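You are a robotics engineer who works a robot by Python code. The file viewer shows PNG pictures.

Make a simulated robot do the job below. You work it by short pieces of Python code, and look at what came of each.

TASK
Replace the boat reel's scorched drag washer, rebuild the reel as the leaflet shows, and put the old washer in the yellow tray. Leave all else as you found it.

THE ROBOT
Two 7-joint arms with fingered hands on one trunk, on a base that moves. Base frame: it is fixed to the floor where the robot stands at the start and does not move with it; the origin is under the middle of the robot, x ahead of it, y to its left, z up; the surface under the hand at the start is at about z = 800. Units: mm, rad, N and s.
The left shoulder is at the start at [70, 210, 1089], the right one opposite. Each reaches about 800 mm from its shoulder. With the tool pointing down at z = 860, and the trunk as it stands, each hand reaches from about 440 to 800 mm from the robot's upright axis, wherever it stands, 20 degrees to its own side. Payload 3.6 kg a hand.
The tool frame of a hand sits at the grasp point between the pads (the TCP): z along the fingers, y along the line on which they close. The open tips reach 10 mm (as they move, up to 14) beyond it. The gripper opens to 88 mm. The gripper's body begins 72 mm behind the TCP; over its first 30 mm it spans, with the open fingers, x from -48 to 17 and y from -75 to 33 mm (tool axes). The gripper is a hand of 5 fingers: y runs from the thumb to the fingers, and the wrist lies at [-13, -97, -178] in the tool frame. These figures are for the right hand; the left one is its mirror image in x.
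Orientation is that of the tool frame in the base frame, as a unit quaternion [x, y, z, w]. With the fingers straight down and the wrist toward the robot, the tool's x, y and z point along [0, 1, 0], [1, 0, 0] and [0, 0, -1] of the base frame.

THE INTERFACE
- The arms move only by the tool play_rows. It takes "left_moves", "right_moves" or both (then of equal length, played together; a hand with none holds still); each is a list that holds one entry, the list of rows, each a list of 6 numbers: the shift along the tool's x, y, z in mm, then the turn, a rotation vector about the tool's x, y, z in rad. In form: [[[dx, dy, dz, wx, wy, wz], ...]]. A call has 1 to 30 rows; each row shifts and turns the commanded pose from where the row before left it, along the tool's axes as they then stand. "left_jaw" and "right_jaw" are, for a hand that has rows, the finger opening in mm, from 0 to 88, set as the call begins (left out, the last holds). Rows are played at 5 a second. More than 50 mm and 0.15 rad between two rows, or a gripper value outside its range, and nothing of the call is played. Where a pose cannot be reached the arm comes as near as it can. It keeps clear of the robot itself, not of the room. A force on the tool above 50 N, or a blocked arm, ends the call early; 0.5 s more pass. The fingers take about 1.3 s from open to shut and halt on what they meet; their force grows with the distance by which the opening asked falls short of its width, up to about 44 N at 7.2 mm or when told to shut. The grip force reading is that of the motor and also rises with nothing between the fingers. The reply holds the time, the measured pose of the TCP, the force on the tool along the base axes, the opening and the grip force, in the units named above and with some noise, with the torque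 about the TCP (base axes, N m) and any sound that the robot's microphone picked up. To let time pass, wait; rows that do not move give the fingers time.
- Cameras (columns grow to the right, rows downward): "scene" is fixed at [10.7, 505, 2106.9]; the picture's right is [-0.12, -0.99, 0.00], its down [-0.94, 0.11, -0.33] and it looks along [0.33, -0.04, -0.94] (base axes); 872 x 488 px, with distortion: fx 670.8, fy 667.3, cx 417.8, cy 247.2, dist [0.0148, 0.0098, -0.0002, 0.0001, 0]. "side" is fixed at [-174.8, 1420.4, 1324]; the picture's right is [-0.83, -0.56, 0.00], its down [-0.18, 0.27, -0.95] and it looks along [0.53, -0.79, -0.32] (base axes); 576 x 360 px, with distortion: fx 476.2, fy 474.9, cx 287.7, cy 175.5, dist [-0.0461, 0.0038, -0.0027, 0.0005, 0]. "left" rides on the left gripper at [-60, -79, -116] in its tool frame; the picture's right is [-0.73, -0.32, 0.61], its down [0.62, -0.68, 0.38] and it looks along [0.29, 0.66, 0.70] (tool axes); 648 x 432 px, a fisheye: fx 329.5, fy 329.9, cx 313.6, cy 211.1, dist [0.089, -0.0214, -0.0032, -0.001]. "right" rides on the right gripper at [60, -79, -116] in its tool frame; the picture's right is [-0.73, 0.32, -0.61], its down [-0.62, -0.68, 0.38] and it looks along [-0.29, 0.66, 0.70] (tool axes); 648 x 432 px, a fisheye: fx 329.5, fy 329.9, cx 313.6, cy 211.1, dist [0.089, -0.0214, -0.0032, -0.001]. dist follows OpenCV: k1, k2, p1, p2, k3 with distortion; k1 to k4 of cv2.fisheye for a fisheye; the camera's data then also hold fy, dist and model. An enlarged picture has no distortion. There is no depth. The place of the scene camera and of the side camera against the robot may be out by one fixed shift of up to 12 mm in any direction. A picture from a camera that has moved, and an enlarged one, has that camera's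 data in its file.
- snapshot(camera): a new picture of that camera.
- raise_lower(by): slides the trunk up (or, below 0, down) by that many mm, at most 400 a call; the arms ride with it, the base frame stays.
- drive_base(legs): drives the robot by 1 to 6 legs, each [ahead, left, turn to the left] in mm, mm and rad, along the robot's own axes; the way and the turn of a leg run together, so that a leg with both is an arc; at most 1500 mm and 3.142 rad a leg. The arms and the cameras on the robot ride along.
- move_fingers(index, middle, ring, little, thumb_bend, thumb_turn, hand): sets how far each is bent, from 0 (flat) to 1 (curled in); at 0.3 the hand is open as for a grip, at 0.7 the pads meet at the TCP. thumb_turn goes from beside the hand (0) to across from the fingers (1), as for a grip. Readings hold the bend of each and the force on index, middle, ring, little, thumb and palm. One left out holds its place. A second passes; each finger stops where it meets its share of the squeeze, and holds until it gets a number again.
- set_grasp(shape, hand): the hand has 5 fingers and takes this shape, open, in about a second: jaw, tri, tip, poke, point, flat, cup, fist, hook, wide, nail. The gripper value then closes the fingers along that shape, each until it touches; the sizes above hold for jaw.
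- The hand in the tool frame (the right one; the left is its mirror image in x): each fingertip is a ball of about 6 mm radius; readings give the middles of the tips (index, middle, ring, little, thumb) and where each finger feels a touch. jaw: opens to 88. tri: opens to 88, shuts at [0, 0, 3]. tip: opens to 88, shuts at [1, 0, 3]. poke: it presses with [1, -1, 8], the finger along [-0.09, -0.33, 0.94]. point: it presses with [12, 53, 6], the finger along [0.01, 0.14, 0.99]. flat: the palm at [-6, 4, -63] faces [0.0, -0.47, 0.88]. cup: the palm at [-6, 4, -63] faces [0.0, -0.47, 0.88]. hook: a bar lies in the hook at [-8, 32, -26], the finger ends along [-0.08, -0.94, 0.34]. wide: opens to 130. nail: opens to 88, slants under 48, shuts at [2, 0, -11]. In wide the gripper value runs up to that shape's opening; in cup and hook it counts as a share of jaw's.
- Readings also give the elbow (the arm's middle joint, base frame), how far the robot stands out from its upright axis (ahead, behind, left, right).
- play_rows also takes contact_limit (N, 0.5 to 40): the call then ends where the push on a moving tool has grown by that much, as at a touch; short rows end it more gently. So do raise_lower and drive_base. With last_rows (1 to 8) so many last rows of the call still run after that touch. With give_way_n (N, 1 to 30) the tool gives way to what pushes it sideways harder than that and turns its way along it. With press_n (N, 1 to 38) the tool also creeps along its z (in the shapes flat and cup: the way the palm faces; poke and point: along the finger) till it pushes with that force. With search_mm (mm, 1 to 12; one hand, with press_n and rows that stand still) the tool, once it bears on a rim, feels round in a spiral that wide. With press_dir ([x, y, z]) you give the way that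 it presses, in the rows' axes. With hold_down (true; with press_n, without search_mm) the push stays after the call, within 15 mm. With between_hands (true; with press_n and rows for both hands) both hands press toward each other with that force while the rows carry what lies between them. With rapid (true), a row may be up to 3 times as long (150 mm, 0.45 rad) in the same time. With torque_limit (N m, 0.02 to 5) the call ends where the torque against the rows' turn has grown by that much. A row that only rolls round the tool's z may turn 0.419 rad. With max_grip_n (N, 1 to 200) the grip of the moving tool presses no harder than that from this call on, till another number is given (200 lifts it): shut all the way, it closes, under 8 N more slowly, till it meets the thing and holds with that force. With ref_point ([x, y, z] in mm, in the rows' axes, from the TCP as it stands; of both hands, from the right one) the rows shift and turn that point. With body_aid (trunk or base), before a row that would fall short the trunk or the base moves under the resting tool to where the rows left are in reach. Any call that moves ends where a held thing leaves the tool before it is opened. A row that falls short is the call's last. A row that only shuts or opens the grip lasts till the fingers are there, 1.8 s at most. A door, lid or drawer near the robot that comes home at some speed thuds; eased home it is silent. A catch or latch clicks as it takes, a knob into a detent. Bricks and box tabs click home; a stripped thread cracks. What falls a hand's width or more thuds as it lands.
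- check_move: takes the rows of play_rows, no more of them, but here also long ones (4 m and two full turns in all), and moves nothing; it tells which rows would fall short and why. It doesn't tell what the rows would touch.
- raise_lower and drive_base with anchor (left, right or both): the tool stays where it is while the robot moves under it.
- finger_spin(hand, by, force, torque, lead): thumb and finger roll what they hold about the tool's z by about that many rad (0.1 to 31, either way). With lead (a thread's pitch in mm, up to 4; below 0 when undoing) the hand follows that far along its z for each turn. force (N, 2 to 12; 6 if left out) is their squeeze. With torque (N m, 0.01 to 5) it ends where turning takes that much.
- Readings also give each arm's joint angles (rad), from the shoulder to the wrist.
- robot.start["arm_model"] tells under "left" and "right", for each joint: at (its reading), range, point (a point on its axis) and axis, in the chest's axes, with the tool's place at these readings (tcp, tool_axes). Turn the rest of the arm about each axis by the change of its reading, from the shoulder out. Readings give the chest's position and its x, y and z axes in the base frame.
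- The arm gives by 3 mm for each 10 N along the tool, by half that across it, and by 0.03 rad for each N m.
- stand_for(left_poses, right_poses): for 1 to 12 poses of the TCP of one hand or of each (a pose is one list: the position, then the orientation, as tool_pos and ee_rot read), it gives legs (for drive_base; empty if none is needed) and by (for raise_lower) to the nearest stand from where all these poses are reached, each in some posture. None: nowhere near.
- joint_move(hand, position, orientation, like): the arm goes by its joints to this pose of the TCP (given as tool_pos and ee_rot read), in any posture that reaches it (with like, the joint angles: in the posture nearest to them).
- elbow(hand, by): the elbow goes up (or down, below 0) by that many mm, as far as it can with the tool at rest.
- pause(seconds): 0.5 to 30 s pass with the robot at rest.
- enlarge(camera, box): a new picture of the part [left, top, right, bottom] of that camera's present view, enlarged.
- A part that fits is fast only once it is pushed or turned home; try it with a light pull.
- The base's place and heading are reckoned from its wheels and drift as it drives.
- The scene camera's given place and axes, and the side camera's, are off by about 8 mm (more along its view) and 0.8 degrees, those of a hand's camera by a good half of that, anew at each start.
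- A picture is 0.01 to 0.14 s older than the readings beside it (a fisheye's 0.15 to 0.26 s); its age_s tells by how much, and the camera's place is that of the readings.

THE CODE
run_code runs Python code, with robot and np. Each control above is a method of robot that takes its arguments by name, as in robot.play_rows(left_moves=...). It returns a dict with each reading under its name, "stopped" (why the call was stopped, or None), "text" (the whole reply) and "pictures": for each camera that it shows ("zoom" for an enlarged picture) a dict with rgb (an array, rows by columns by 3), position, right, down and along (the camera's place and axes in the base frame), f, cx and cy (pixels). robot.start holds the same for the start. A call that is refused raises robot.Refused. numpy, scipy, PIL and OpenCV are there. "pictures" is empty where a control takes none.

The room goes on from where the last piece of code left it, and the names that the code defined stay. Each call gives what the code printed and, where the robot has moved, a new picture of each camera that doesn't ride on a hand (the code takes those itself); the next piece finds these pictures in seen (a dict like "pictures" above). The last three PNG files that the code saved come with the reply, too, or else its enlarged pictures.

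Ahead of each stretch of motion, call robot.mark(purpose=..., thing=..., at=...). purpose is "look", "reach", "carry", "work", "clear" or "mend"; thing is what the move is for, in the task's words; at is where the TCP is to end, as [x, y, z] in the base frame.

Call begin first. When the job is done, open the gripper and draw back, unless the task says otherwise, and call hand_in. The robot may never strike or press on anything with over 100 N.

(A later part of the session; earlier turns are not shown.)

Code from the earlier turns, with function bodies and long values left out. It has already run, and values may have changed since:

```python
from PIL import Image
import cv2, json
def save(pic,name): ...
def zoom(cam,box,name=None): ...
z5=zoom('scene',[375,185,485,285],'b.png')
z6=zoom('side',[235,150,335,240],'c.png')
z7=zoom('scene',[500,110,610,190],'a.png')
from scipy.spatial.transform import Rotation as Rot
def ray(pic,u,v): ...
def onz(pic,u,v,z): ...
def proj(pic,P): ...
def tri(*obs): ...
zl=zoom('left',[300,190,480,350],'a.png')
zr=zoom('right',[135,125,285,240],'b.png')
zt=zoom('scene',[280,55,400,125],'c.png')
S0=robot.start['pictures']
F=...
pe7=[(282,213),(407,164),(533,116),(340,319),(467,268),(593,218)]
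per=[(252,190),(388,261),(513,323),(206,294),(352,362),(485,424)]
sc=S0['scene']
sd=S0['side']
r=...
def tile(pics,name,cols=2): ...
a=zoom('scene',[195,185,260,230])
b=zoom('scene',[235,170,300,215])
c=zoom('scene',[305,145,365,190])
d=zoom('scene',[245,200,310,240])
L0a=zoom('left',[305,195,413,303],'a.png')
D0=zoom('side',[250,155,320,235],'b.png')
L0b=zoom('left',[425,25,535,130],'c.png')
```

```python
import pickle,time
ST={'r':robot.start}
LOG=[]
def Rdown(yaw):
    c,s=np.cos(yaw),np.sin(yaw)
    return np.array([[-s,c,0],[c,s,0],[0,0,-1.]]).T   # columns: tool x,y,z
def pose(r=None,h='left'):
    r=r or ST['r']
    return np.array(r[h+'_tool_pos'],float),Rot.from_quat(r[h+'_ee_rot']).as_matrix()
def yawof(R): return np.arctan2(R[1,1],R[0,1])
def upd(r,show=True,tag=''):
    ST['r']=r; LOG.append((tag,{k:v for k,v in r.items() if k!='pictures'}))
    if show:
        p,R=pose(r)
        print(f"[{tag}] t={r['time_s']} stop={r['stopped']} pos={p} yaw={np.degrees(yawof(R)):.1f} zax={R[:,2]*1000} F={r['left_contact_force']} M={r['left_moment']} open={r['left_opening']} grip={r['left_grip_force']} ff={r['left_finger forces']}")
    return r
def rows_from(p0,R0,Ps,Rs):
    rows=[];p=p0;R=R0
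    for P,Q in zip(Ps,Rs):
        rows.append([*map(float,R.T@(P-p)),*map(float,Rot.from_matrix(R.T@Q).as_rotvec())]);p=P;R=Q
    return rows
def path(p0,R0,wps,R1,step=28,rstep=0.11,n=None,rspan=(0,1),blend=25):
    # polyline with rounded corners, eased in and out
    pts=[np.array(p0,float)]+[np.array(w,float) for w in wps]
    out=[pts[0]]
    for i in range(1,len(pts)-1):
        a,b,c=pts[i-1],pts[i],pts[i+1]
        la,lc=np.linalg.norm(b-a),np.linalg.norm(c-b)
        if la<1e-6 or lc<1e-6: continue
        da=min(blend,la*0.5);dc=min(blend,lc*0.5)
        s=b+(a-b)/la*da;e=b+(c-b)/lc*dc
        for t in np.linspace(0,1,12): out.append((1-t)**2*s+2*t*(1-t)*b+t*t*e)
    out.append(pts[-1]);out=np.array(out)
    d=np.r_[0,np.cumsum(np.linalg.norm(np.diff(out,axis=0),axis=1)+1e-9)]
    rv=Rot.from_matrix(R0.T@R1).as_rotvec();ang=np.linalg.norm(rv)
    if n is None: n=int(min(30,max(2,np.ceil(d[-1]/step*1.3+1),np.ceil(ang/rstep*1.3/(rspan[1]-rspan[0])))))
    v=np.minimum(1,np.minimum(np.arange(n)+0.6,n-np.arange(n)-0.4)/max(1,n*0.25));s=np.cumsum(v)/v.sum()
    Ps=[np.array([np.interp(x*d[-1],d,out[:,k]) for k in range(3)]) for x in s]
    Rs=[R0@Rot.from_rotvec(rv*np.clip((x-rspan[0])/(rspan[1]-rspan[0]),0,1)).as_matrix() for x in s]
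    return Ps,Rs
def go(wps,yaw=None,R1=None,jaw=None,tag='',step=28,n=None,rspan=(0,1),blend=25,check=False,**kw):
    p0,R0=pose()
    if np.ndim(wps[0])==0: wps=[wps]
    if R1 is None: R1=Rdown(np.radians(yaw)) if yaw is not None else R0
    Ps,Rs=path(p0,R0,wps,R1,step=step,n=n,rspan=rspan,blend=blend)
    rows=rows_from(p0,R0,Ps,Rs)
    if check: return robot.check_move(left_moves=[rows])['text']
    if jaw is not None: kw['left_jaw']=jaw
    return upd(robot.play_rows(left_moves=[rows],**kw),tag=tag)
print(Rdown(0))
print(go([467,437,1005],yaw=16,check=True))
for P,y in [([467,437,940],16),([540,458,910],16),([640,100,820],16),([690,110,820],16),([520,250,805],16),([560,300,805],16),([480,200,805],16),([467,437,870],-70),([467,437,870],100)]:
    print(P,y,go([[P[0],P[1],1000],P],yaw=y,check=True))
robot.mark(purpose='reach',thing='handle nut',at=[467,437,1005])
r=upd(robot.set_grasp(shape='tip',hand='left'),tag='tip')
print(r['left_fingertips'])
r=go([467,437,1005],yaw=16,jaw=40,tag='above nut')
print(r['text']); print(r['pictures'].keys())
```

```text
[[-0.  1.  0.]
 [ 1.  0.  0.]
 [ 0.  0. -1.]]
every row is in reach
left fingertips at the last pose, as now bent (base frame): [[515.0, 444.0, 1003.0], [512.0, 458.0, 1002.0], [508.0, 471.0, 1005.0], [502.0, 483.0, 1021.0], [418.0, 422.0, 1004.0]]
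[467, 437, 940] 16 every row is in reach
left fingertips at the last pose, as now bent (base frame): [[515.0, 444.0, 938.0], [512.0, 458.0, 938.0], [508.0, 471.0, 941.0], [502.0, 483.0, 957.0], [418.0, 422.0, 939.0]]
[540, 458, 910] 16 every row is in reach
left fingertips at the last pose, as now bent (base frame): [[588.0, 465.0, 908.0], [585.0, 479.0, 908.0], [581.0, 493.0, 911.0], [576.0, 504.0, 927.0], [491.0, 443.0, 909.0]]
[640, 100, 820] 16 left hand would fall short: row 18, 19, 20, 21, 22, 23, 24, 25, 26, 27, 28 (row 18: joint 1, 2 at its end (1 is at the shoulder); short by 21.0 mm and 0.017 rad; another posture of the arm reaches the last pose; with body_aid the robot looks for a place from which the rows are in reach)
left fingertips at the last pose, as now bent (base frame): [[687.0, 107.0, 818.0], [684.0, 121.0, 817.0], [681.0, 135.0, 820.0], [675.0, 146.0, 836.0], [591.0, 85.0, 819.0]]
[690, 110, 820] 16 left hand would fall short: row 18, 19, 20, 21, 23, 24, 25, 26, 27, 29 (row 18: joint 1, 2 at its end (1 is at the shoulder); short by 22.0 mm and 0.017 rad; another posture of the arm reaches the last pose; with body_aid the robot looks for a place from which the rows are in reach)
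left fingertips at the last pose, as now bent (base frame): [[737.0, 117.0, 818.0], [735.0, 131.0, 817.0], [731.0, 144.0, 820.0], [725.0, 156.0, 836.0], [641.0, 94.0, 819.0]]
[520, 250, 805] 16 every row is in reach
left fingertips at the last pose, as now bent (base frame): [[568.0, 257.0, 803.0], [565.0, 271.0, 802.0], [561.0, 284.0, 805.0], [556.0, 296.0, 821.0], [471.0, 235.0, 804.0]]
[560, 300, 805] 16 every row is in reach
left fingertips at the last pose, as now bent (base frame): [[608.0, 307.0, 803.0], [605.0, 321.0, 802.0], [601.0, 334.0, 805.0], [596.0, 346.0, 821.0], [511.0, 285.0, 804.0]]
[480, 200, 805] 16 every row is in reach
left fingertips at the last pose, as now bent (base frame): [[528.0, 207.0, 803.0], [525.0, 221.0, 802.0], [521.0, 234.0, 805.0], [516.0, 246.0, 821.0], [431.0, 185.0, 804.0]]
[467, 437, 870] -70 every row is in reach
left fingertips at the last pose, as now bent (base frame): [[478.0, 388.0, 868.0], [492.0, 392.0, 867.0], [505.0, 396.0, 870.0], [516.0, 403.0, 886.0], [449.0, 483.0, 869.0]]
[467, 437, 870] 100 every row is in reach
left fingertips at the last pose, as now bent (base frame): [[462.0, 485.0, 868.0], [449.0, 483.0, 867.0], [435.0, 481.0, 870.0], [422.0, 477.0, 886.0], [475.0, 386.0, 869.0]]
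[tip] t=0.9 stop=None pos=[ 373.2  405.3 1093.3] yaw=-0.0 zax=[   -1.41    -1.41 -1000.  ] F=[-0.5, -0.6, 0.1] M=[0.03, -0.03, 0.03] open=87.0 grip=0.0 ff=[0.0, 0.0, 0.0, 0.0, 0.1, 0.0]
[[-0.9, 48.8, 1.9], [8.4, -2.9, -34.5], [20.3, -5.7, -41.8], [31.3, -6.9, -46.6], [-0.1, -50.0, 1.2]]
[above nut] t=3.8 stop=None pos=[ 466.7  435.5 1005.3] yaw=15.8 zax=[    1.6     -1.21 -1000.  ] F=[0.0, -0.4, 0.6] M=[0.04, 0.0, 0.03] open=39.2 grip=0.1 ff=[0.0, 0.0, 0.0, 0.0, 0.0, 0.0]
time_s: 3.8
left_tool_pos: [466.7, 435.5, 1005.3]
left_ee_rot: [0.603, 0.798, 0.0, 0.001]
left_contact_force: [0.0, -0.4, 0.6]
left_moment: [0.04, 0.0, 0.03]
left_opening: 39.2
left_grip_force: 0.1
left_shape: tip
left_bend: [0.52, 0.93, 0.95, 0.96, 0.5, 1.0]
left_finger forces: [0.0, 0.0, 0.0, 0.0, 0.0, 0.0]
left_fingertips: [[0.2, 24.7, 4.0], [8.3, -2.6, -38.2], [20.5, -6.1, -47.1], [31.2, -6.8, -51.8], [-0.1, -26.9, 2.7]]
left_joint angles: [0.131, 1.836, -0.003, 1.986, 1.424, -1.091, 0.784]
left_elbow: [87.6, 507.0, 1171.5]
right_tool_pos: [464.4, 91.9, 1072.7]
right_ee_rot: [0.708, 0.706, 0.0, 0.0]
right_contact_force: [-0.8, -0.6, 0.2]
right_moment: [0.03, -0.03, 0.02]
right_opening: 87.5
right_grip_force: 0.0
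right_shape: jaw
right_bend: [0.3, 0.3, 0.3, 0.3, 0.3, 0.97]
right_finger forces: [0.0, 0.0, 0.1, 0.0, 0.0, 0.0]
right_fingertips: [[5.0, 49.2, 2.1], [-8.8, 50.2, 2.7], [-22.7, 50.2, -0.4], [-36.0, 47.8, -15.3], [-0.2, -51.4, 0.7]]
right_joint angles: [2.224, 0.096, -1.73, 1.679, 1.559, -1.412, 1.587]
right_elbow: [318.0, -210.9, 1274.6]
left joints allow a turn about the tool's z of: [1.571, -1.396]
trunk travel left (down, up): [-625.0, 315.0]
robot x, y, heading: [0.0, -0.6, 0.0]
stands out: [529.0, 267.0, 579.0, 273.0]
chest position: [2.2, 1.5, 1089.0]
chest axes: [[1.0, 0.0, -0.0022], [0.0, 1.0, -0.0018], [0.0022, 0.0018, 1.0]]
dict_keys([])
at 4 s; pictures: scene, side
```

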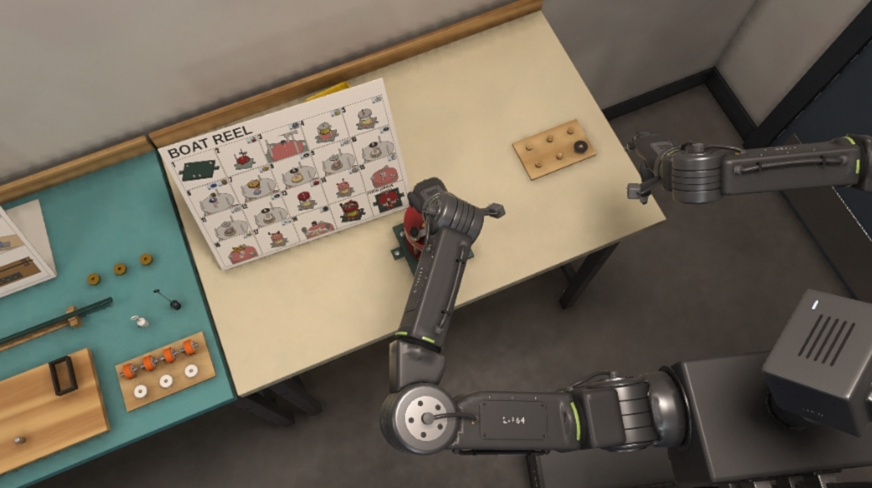

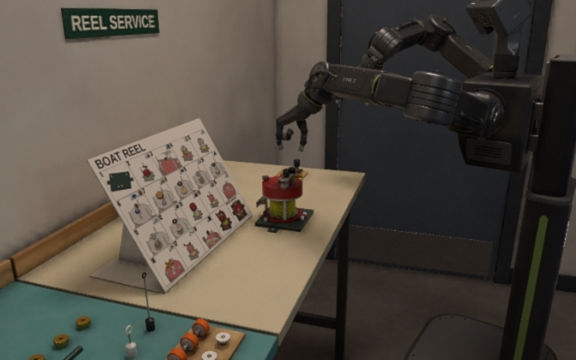

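```python
PICS={}
def snap(name,cam='left'):
    p=robot.snapshot(camera=cam)['pictures'][cam]; p['reading']={k:v for k,v in ST['r'].items() if k!='pictures'}; PICS[name]=p; return p
def zoomk(name,cam,box):
    p=zoom(cam,[int(round(b)) for b in box]); p['reading']={k:v for k,v in ST['r'].items() if k!='pictures'}; PICS[name]=p; return p
def zoomat(name,cam,P,half=54,base=None):
    base=base or robot.snapshot(camera=cam)['pictures'][cam]
    u,v=proj(base,P)[0]
    H,W=base['rgb'].shape[:2]
    if cam=='left': hx=hy=half
    else: hx=half;hy=half*H/W
    u=np.clip(u,hx,W-hx);v=np.clip(v,hy,H-hy)
    return zoomk(name,cam,[u-hx,v-hy,u+hx,v+hy])
PICS.update(zl=zl,L0a=L0a,L0b=L0b,D0=D0,z5=z5,z6=z6,z7=z7,zr=zr,L0=S0['left'])
for k in ['zl','L0a','L0b','L0']: PICS[k]['reading']={k:v for k,v in robot.start.items() if k not in('pictures','arm_model')}
p=snap('L1'); save(p,'a.png')
P,R=pose()
print((p['position']-P)@R, np.array(p['along'])@R)
a=zoomat('L1a','left',[480,437,925],half=110);save(a,'b.png')
b=zoomat('D1','side',[467,437,965],half=60);save(b,'c.png')
```

```text
[ -59.42  -79.04 -117.9 ] [0.29 0.66 0.7 ]
at 4 s; pictures: a.png, b.png, c.png
```

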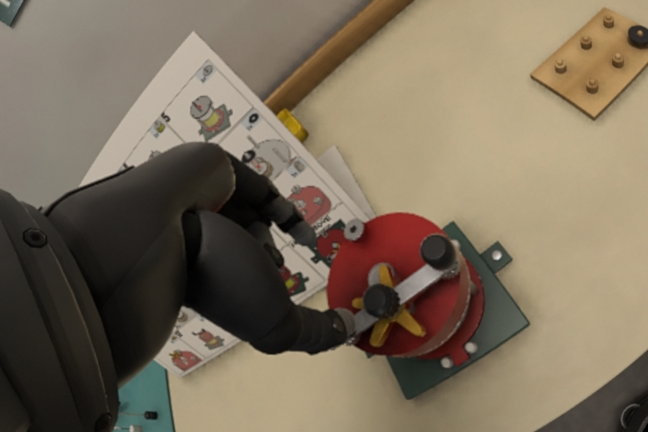

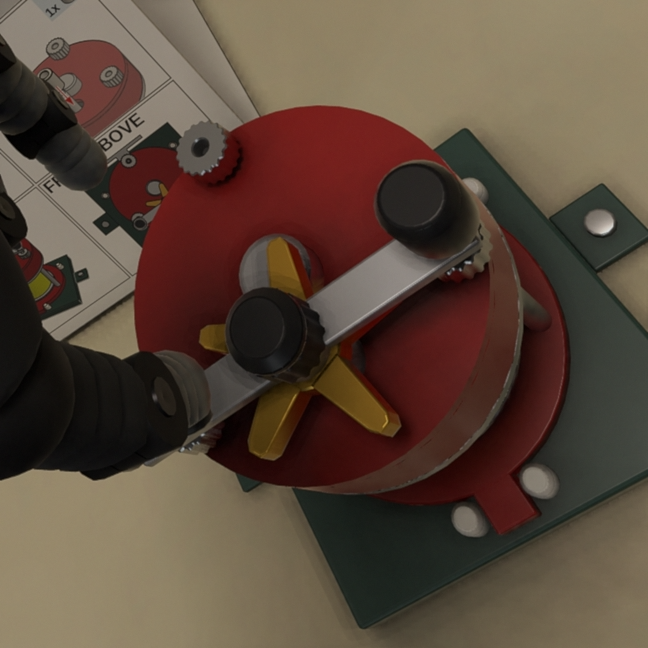

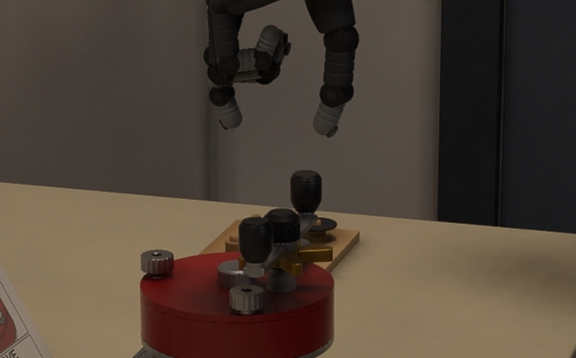

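```python
a=zoomk('L1b','left',[325,215,433,323])
b=zoomk('L1c','left',[410,220,518,328])
c=zoomk('L1d','left',[400,305,508,413])
d=zoomk('L1e','left',[525,0,648,123])
tile([a,b,c,d],'a.png')
e=zoomk('L1f','left',[265,190,405,360]); 
f=zoomat('D1b','side',[467,437,970],half=48)
save(e,'b.png')
Image.fromarray(f['rgb']).resize((1728,1074),Image.BICUBIC).save('c.png'); print(f['rgb'].shape)
```

```text
(358, 576, 3)
at 4 s; pictures: a.png, b.png, c.png
```

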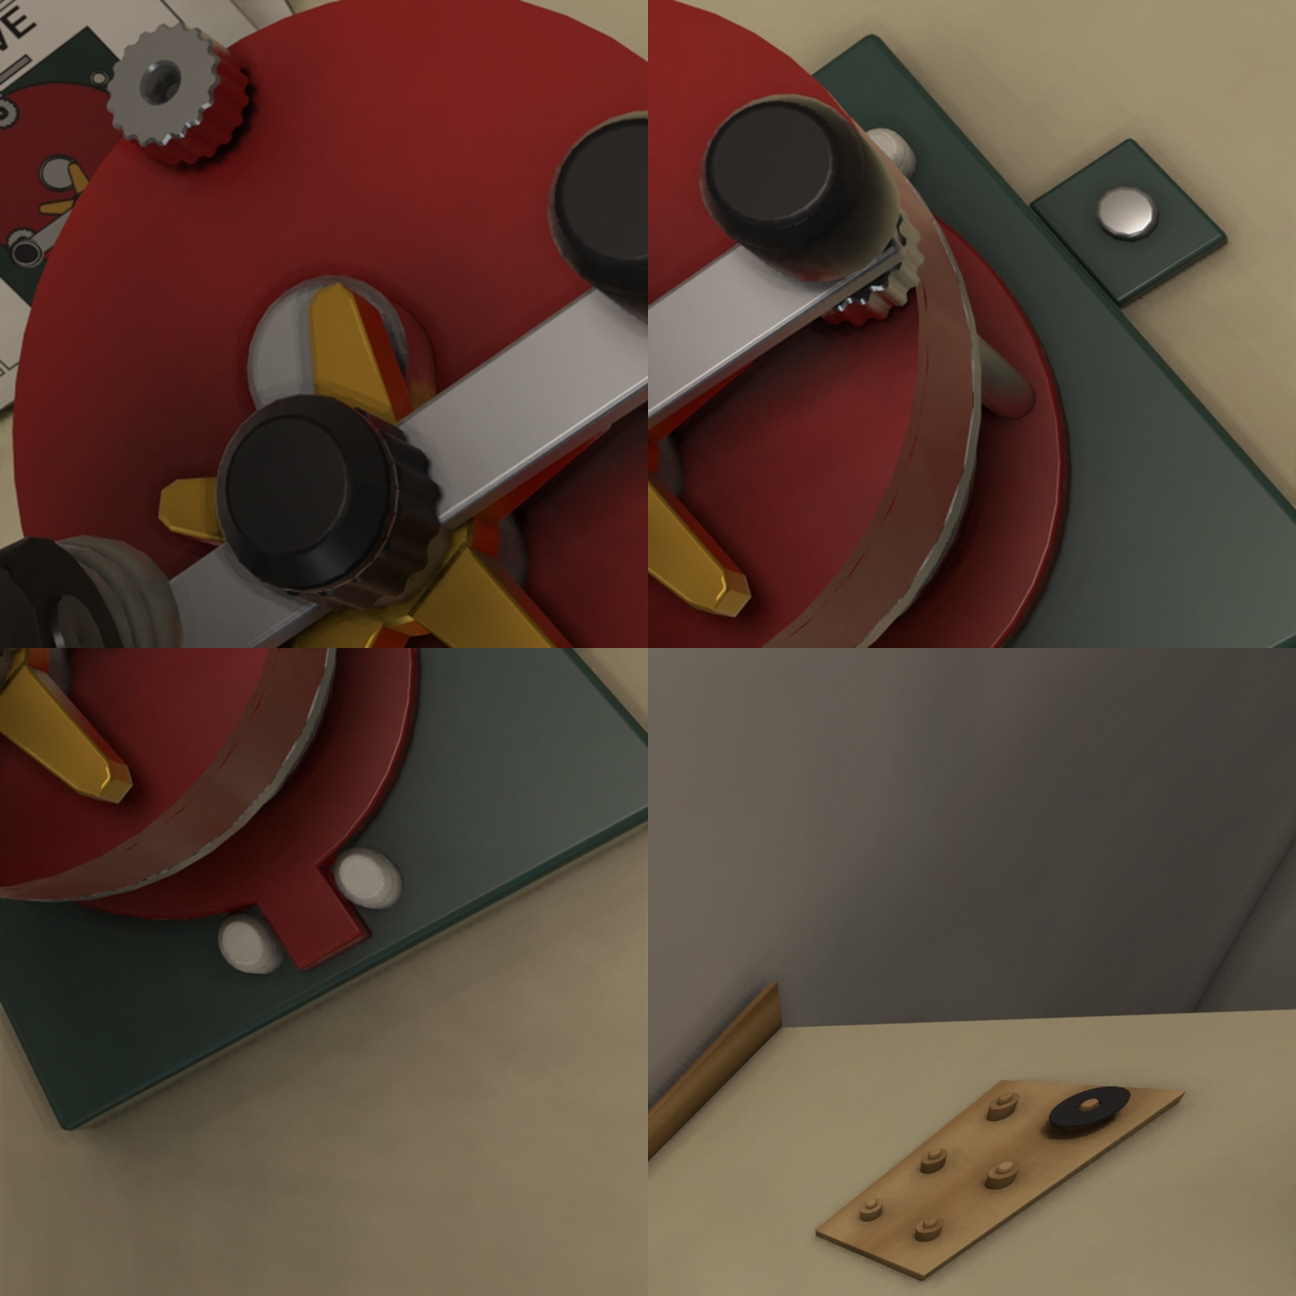

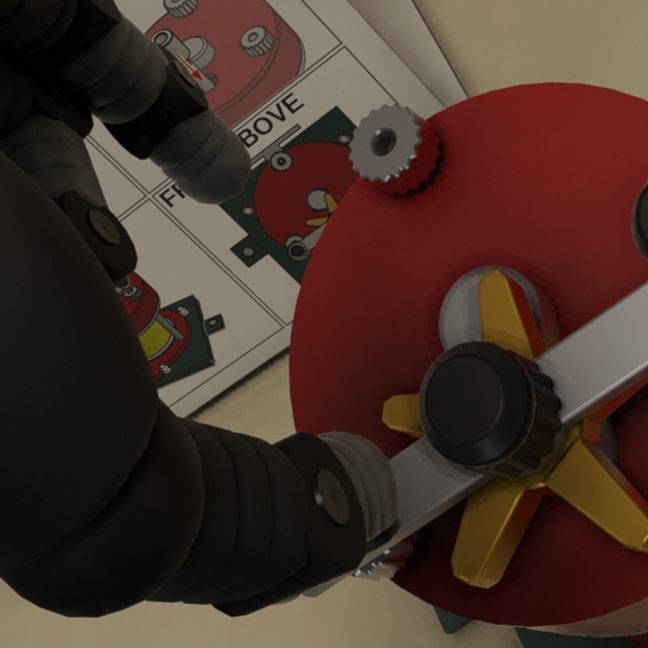

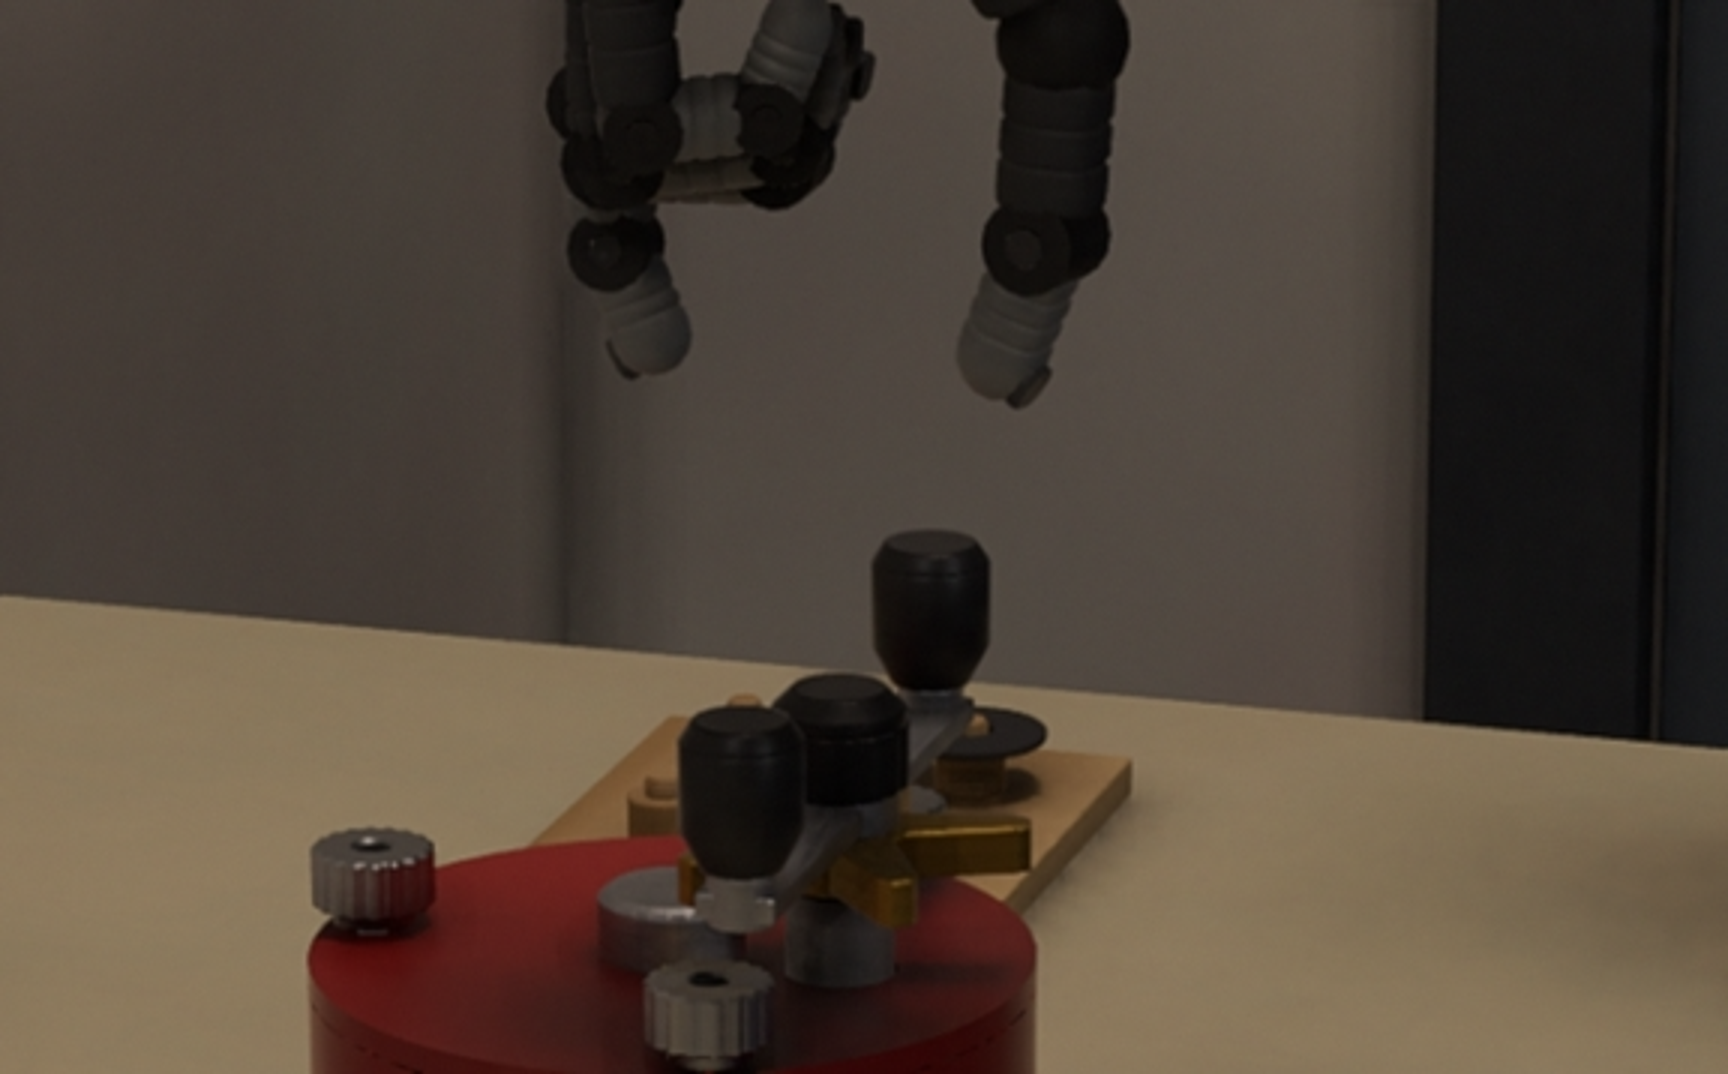

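```python
from scipy.optimize import least_squares
def camof(n):
    return {'L':'left','D':'side','S':'scene','R':'right'}.get(n[0]) or {'zl':'left','z5':'scene','z6':'side','z7':'scene','zr':'right'}[n]
CAL={c:np.zeros(6) for c in['left','side','scene','right']}
PN={}
def fix(pic,cam,cal=None,pn=None):
    cal=CAL[cam] if cal is None else cal
    q=dict(pic);A=np.array([pic['right'],pic['down'],pic['along']],float).T
    U,_,Vt=np.linalg.svd(A);A=U@Vt
    pos=np.array(pic['position'],float)+A@cal[:3];A=A@Rot.from_rotvec(cal[3:]/1000).as_matrix()
    if pn is not None:
        c=np.array(pic['reading']['left_tool_pos']);Q=Rot.from_rotvec(pn[3:]/1000).as_matrix()
        pos=c+Q@(pos-c)+pn[:3];A=Q@A
    q['position']=pos;q['right'],q['down'],q['along']=A.T
    return q
def FP(n):
    c=camof(n);p=PICS[n]
    return fix(p,c,pn=PN.get(p['reading']['time_s']) if c=='left' else None)
OBS=[]  # (picture, point, u, v, sigma px)
def add(n,sig=1.5,off=(0,0),sc=1,**pts):
    for k,(u,v) in pts.items(): OBS.append((n,k,(u-off[0]+.5)/sc-.5,(v-off[1]+.5)/sc-.5,sig))
add('L0a',farnut=(141,180),hnut=(268,338),rknob=(416,100),lknob=(72,537))
add('L1b',farnut=(160,82),hnut=(286,484))
add('L1c',off=(648,0),rknob=(771,161),rtab=(1127,211));add('L1c',sig=3,off=(648,0),cFR=(873,36))
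add('L1d',off=(0,648),pinR=(362,878),pinL=(242,943));add('L1d',sig=3,off=(0,648),cNL=(64,1124))
add('L1e',off=(648,648),pg2=(1004,1099),pg1=(934,1154),pg0=(870,1203),pg5=(1090,1104),pg4=(1005,1167),pg3=(931,1222))
add('zl',rtab=(435,165),ltab=(196,453),pinR=(431,376),pinL=(388,429));add('zl',sig=2.5,cNL=(333,556),cFR=(318,121))
add('L0b',pg2=(303,203),pg1=(211,319),pg0=(122,432),pg5=(430,212),pg4=(330,337),pg3=(233,458))
add('D1b',sig=.7,sc=3,farnut=(371,844),lnut=(708,978),lknob=(741,716),rknob=(930,542),hnut=(840,686))
add('D1b',sig=1.2,sc=3,tip0=(652,335),tip4=(998,357))
add('D0',sig=1,ltab=(234,329),pinL=(365,274),pinR=(376,258),cNL=(358,328),lnut=(285,128))
add('z5',sig=1.5,farnut=(396,61),lknob=(358,221),ltab=(274,329),cNL=(365,458))
for i in range(6):
    add('z7',**{f'pg{i}':pe7[i]});add('zr',**{f'pg{i}':per[i]})
add('L1f',sig=4,tip0=(215,170),tip4=(352,478))
PTS={}
def tipw(rd,i):
    P,R=pose(rd);return P+R@np.array(rd['left_fingertips'][i])
EXTRA=[]
def ba(verbose=True,pns=(0.3,0.8)):
    names=sorted({o[1] for o in OBS if not o[1].startswith('tip')})
    names=[k for k in names if len({o[0] for o in OBS if o[1]==k})>1]
    times=sorted({PICS[o[0]]['reading']['time_s'] for o in OBS if camof(o[0])=='left'})
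    for k in names:
        if k not in PTS: PTS[k]=tri(*[(FP(o[0]),o[2],o[3]) for o in OBS if o[1]==k])[0]
    cams=list(CAL)
    x0=np.r_[np.concatenate([CAL[c] for c in cams]),np.concatenate([PN.get(t,np.zeros(6)) for t in times]),np.concatenate([PTS[k] for k in names])]
    byp={}
    for o in OBS:
        if o[1] in names or o[1].startswith('tip'): byp.setdefault(o[0],[]).append(o)
    pri={'left':[3]*3+[6]*3,'right':[3]*3+[6]*3,'side':[12]*3+[12]*3,'scene':[12]*3+[12]*3}
    def un(x):
        cal={c:x[6*i:6*i+6] for i,c in enumerate(cams)};k=6*len(cams)
        pn={t:x[k+6*i:k+6*i+6] for i,t in enumerate(times)};k+=6*len(times)
        return cal,pn,{n:x[k+3*i:k+3*i+3] for i,n in enumerate(names)}
    def res(x,det=False):
        cal,pn,pts=un(x);out=[];D=[]
        for n,os in byp.items():
            c=camof(n);p=PICS[n];rd=p.get('reading');e=pn.get(rd['time_s']) if rd else None
            q=fix(p,c,cal[c],e if c=='left' else None)
            W=[]
            for o in os:
                if o[1].startswith('tip'):
                    w=tipw(rd,int(o[1][3]))
                    if e is not None:
                        c0=np.array(rd['left_tool_pos']);w=c0+Rot.from_rotvec(e[3:]/1000).apply(w-c0)+e[:3]
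                    W.append(w)
                else: W.append(pts[o[1]])
            uv=proj(q,W);d=uv-np.array([o[2:4] for o in os])
            out.append((d/np.array([o[4] for o in os])[:,None]).ravel());D+=[(n,o[1],dd) for o,dd in zip(os,d)]
        if det: return D
        for c in cams: out.append(cal[c]/pri[c])
        for t in times: out.append(pn[t]/([pns[0]]*3+[pns[1]]*3))
        for f in EXTRA: out.append(np.atleast_1d(f(pts)))
        return np.concatenate(out)
    s=least_squares(res,x0,loss='soft_l1',f_scale=2,max_nfev=40)
    cal,pn,pts=un(s.x);CAL.update({k:v.copy() for k,v in cal.items()});PN.update({k:v.copy() for k,v in pn.items()});PTS.update({k:v.copy() for k,v in pts.items()})
    sd=un(np.sqrt(np.diag(np.linalg.pinv(s.jac.T@s.jac))))
    if verbose:
        print('cost',round(s.cost,1),'n',len(s.fun)-len(s.x))
        for c in cams: print(c,cal[c],'+-',sd[0][c])
        for n in names: print(n,pts[n],'+-',sd[2][n])
        print('big:',[(n,k,np.round(d,1).tolist()) for n,k,d in res(s.x,True) if np.abs(d).max()>3.5])
EXTRA.append(lambda p:[(p['lknob'][2]-p['rknob'][2])/.3,(p['lnut'][2]-p['farnut'][2])/.3,(p['ltab'][2]-p['rtab'][2])/.2,(p['pinL'][2]-p['pinR'][2])/.2,(p['cNL'][2]-p['cFR'][2])/.3]+[(p[f'pg{i}'][2]-p['pg0'][2])/.2 for i in range(1,6)]+list(((p['lknob']+p['rknob'])/2-p['hnut'])[:2]/.3))
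ba()
def overlay(n,pts=(),circles=(),balls=(),scale=1,gain=1.0):
    q=FP(n);im=np.clip(np.asarray(q['rgb']).astype(float)*gain,0,255).astype(np.uint8)
    im=cv2.resize(im,None,fx=scale,fy=scale,interpolation=cv2.INTER_CUBIC)
    T=lambda uv:(np.round(((uv+.5)*scale-.5)*16)).astype(np.int32)
    for P in pts:
        u=(proj(q,P)[0]+.5)*scale-.5
        if np.abs(u).max()<1e4: cv2.drawMarker(im,(int(round(u[0])),int(round(u[1]))),(0,255,255),cv2.MARKER_CROSS,9,1)
    a=np.linspace(0,2*np.pi,73)
    for c in circles:
        C,r=c[:2];ax=c[2] if len(c)>2 else np.eye(3)
        cv2.polylines(im,[T(proj(q,np.array(C)+r*(np.outer(np.cos(a),ax[:,0])+np.outer(np.sin(a),ax[:,1]))))],True,(0,255,0),1,cv2.LINE_AA,4)
    for C,r in balls:
        d=np.array(C)-q['position'];d/=np.linalg.norm(d);e1=np.cross(d,[0,0,1.]);e1/=np.linalg.norm(e1);e2=np.cross(d,e1)
        cv2.polylines(im,[T(proj(q,np.array(C)+r*(np.outer(np.cos(a),e1)+np.outer(np.sin(a),e2))))],True,(255,0,255),1,cv2.LINE_AA,4)
    return im
def tipballs(n):
    rd=PICS[n]['reading'];return [(tipw(rd,i),6) for i in (0,4)]
Image.fromarray(overlay('L1f',balls=tipballs('L1f'),pts=[PTS['hnut']],scale=2,gain=1.8)).save('a.png')
Image.fromarray(overlay('D1b',balls=tipballs('D1b'),pts=[PTS[k] for k in PTS],scale=3,gain=1.8)).save('b.png')
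```

```text
code12:79: RuntimeWarning: invalid value encountered in sqrt
  sd=un(np.sqrt(np.diag(np.linalg.pinv(s.jac.T@s.jac))))
cost 4960.9 n 81
left [0. 0. 0. 0. 0. 0.] +- [ 0.  0. nan  0. nan nan]
side [0. 0. 0. 0. 0. 0.] +- [0. 0. 0. 0. 0. 0.]
scene [0. 0. 0. 0. 0. 0.] +- [nan  0. nan  0. nan nan]
right [0. 0. 0. 0. 0. 0.] +- [ 0.  0. nan nan  0.  0.]
cFR [565.22 397.27 798.6 ] +- [nan nan nan]
cNL [404.58 479.17 809.38] +- [nan  0. nan]
farnut [534.52 450.58 917.06] +- [nan  0.  0.]
hnut [467.23 438.26 946.51] +- [nan nan nan]
lknob [453.   472.13 956.36] +- [0. 0. 0.]
lnut [-174.8 1420.4 1324. ] +- [0. 0. 0.]
ltab [468.67 509.   802.11] +- [0. 0. 0.]
pg0 [665.76 202.23 826.01] +- [nan nan  0.]
pg1 [682.94 153.54 821.13] +- [nan nan  0.]
pg2 [700.17 103.89 817.14] +- [nan nan  0.]
pg3 [624.14 188.59 823.33] +- [ 0. nan  0.]
pg4 [641.18 139.63 818.82] +- [ 0. nan nan]
pg5 [658.07  89.5  814.99] +- [ 0. nan nan]
pinL [430.58 440.45 817.92] +- [nan nan nan]
pinR [437.75 416.24 817.85] +- [nan nan nan]
rknob [480.99 392.98 954.64] +- [nan nan nan]
rtab [512.61 368.48 799.85] +- [nan nan nan]
big: [('L0a', 'farnut', [20.3, -15.9]), ('L0a', 'hnut', [-7.9, -2.2]), ('L0a', 'rknob', [-7.8, -1.5]), ('L0a', 'lknob', [37.7, -35.6]), ('L1b', 'farnut', [41.4, -11.6]), ('L1b', 'hnut', [-5.1, -12.3]), ('L1c', 'rknob', [-5.4, -11.5]), ('L1d', 'pinR', [-5.6, -8.0]), ('L1d', 'pinL', [-2.8, -5.9]), ('L1d', 'cNL', [38.7, -1.8]), ('L1e', 'pg2', [14.9, -5.5]), ('L1e', 'pg1', [14.7, -5.3]), ('L1e', 'pg0', [15.2, -5.0]), ('L1e', 'pg5', [14.0, -3.3]), ('L1e', 'pg4', [15.3, -4.5]), ('L1e', 'pg3', [15.4, -4.6]), ('zl', 'ltab', [18.7, -13.2]), ('zl', 'pinR', [-6.1, -3.1]), ('zl', 'pinL', [-6.7, -3.7]), ('zl', 'cNL', [8.7, -8.6]), ('L0b', 'pg2', [18.4, -14.2]), ('L0b', 'pg1', [18.1, -15.1]), ('L0b',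 'pg0', [16.5, -16.8]), ('L0b', 'pg5', [21.0, -14.7]), ('L0b', 'pg4', [20.4, -15.6]), ('L0b', 'pg3', [20.1, -16.7]), ('D1b', 'farnut', [20.2, -5.6]), ('D1b', 'lknob', [22.3, -3.0]), ('D1b', 'rknob', [4.7, 2.9]), ('D1b', 'hnut', [5.0, 3.0]), ('D1b', 'tip0', [17.9, -7.6]), ('D1b', 'tip4', [17.7, -8.1]), ('D0', 'ltab', [17.1, -2.5]), ('D0', 'pinL', [5.6, 2.1]), ('D0', 'pinR', [5.9, 2.0]), ('D0', 'cNL', [15.2, -5.0]), ('z5', 'farnut', [-43.0, -9.5]), ('z5', 'lknob', [-36.6, -9.4]), ('z5', 'ltab', [-37.3, -11.2]), ('z5', 'cNL', [-41.3, -9.8]), ('z7', 'pg0', [-50.9, -4.1]), ('z7', 'pg1', [-51.4, -6.0]), ('z7', 'pg2', [-51.7, -9.7]), ('z7', 'pg3', [-51.2, -5.5]), ('z7', 'pg4', [-52.2, -6.9]), ('z7', 'pg5', [-50.5, -9.4]), ('zr', 'pg0', [4.5, 5.7]), ('zr', 'pg1', [8.4, 8.7]), ('zr', 'pg2', [9.7, 12.3]), ('zr', 'pg3', [7.2, 9.3]), ('zr', 'pg4', [12.0, 12.1]), ('zr', 'pg5', [14.1, 13.6]), ('L1f', 'tip0', [6.1, -2.9]), ('L1f', 'tip4', [3.2, 12.3])]
at 4 s; pictures: a.png, b.png
```

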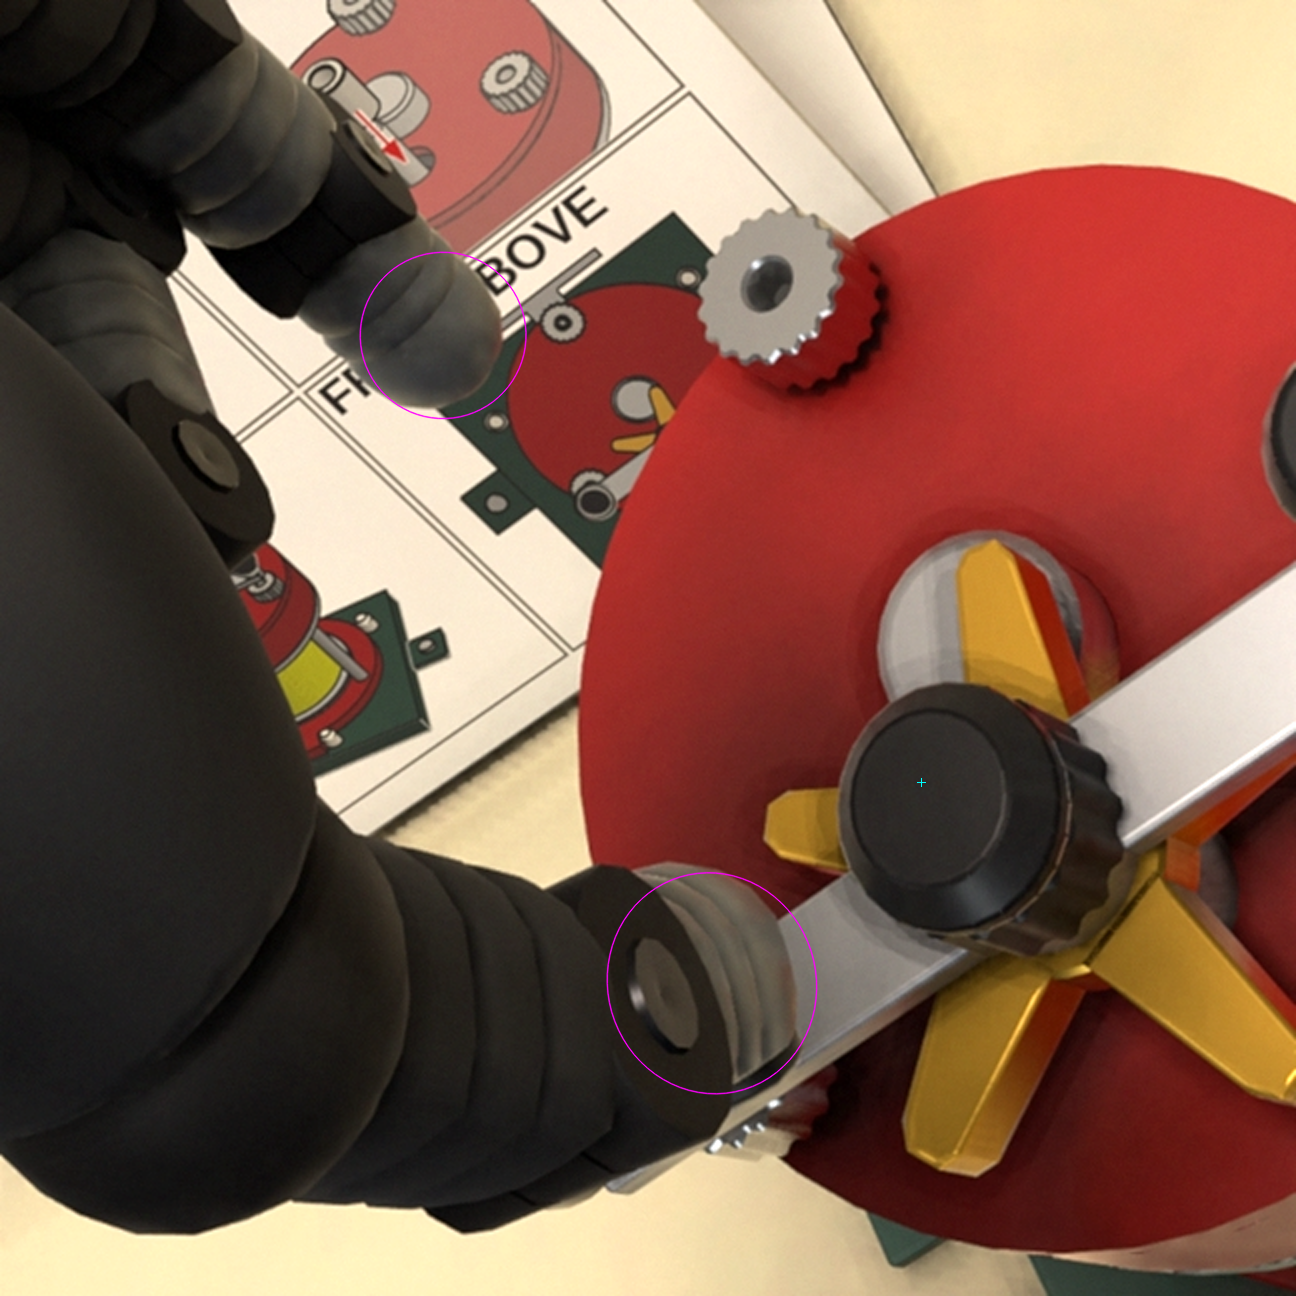

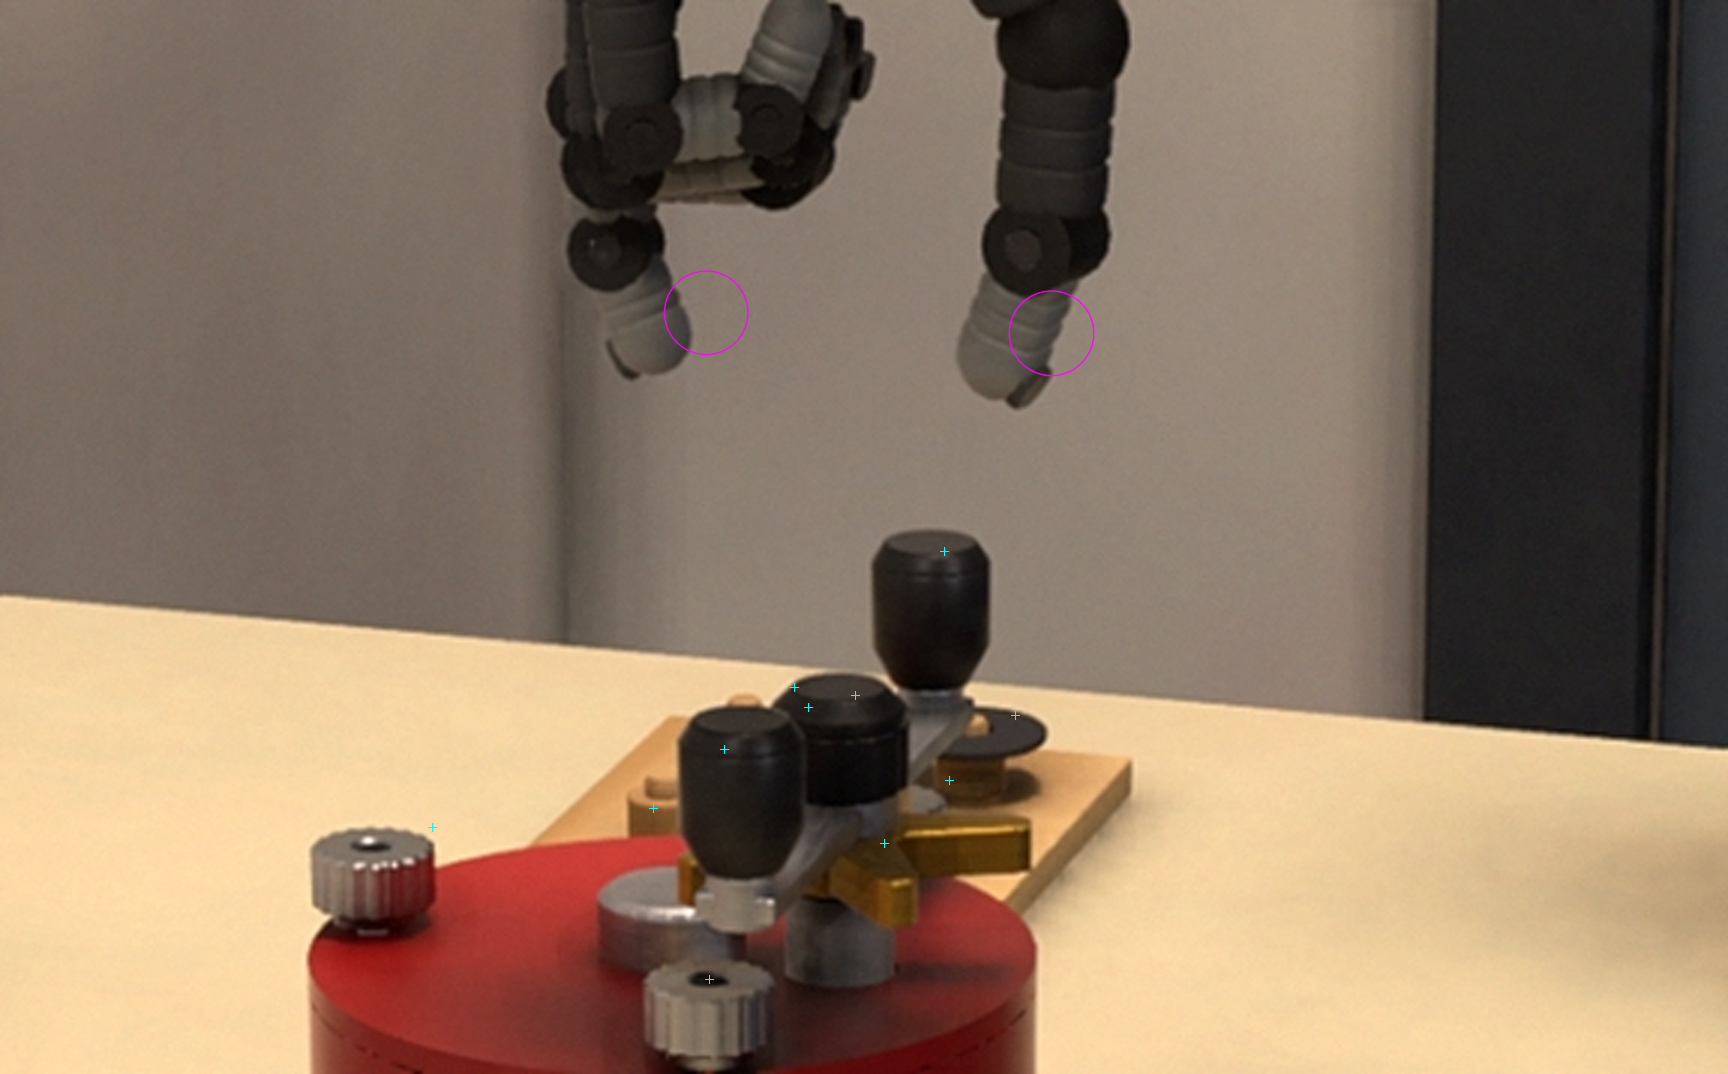

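```python
PTS['lnut']=np.array([460,478,913.])
ba()
Image.fromarray(overlay('L1f',balls=tipballs('L1f'),pts=[PTS['hnut']],scale=2,gain=1.8)).save('a.png')
```

```text
cost 19.3 n 81
left [ 1.06  0.51 -2.85  2.82 -3.66  3.75] +- [0.56 0.63 1.04 2.67 2.62 3.73]
side [ 3.21  8.94 -4.19  9.75  3.3   6.04] +- [6.52 6.13 6.29 5.02 5.3  3.64]
scene [ -0.31   8.6   -1.95   8.57 -17.1    5.62] +- [5.77 6.29 5.4  4.91 4.54 3.9 ]
right [ 0.08 -0.05 -1.63 -0.42 -1.94  2.97] +- [2.26 2.12 2.16 4.57 4.7  4.59]
cFR [557.84 395.16 811.63] +- [1.34 0.99 1.33]
cNL [403.51 485.7  811.63] +- [0.86 0.99 1.3 ]
farnut [533.22 455.29 920.  ] +- [0.73 0.65 0.79]
hnut [463.   435.31 951.23] +- [0.51 0.53 0.6 ]
lknob [450.25 479.82 960.22] +- [0.55 0.6  0.58]
lnut [457.   478.71 920.  ] +- [1.05 1.56 0.84]
ltab [466.72 517.59 807.61] +- [0.96 1.   1.34]
pg0 [670.13 206.53 821.16] +- [2.33 1.45 2.42]
pg1 [683.54 158.95 821.14] +- [2.48 1.65 2.42]
pg2 [697.23 111.04 821.15] +- [2.64 1.88 2.42]
pg3 [626.23 193.7  821.16] +- [2.12 1.44 2.42]
pg4 [639.89 146.15 821.16] +- [2.26 1.65 2.42]
pg5 [653.57  98.1  821.18] +- [2.41 1.9  2.42]
pinL [427.63 438.85 822.31] +- [0.79 0.83 1.19]
pinR [434.37 414.62 822.32] +- [0.79 0.82 1.19]
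rknob [475.83 390.62 960.12] +- [0.56 0.58 0.59]
rtab [508.76 367.5  807.61] +- [1.03 0.9  1.36]
big: [('L1d', 'cNL', [3.6, 0.6]), ('zl', 'cNL', [-4.7, 1.9]), ('L1f', 'tip0', [3.8, -4.5])]
at 4 s; pictures: a.png
```

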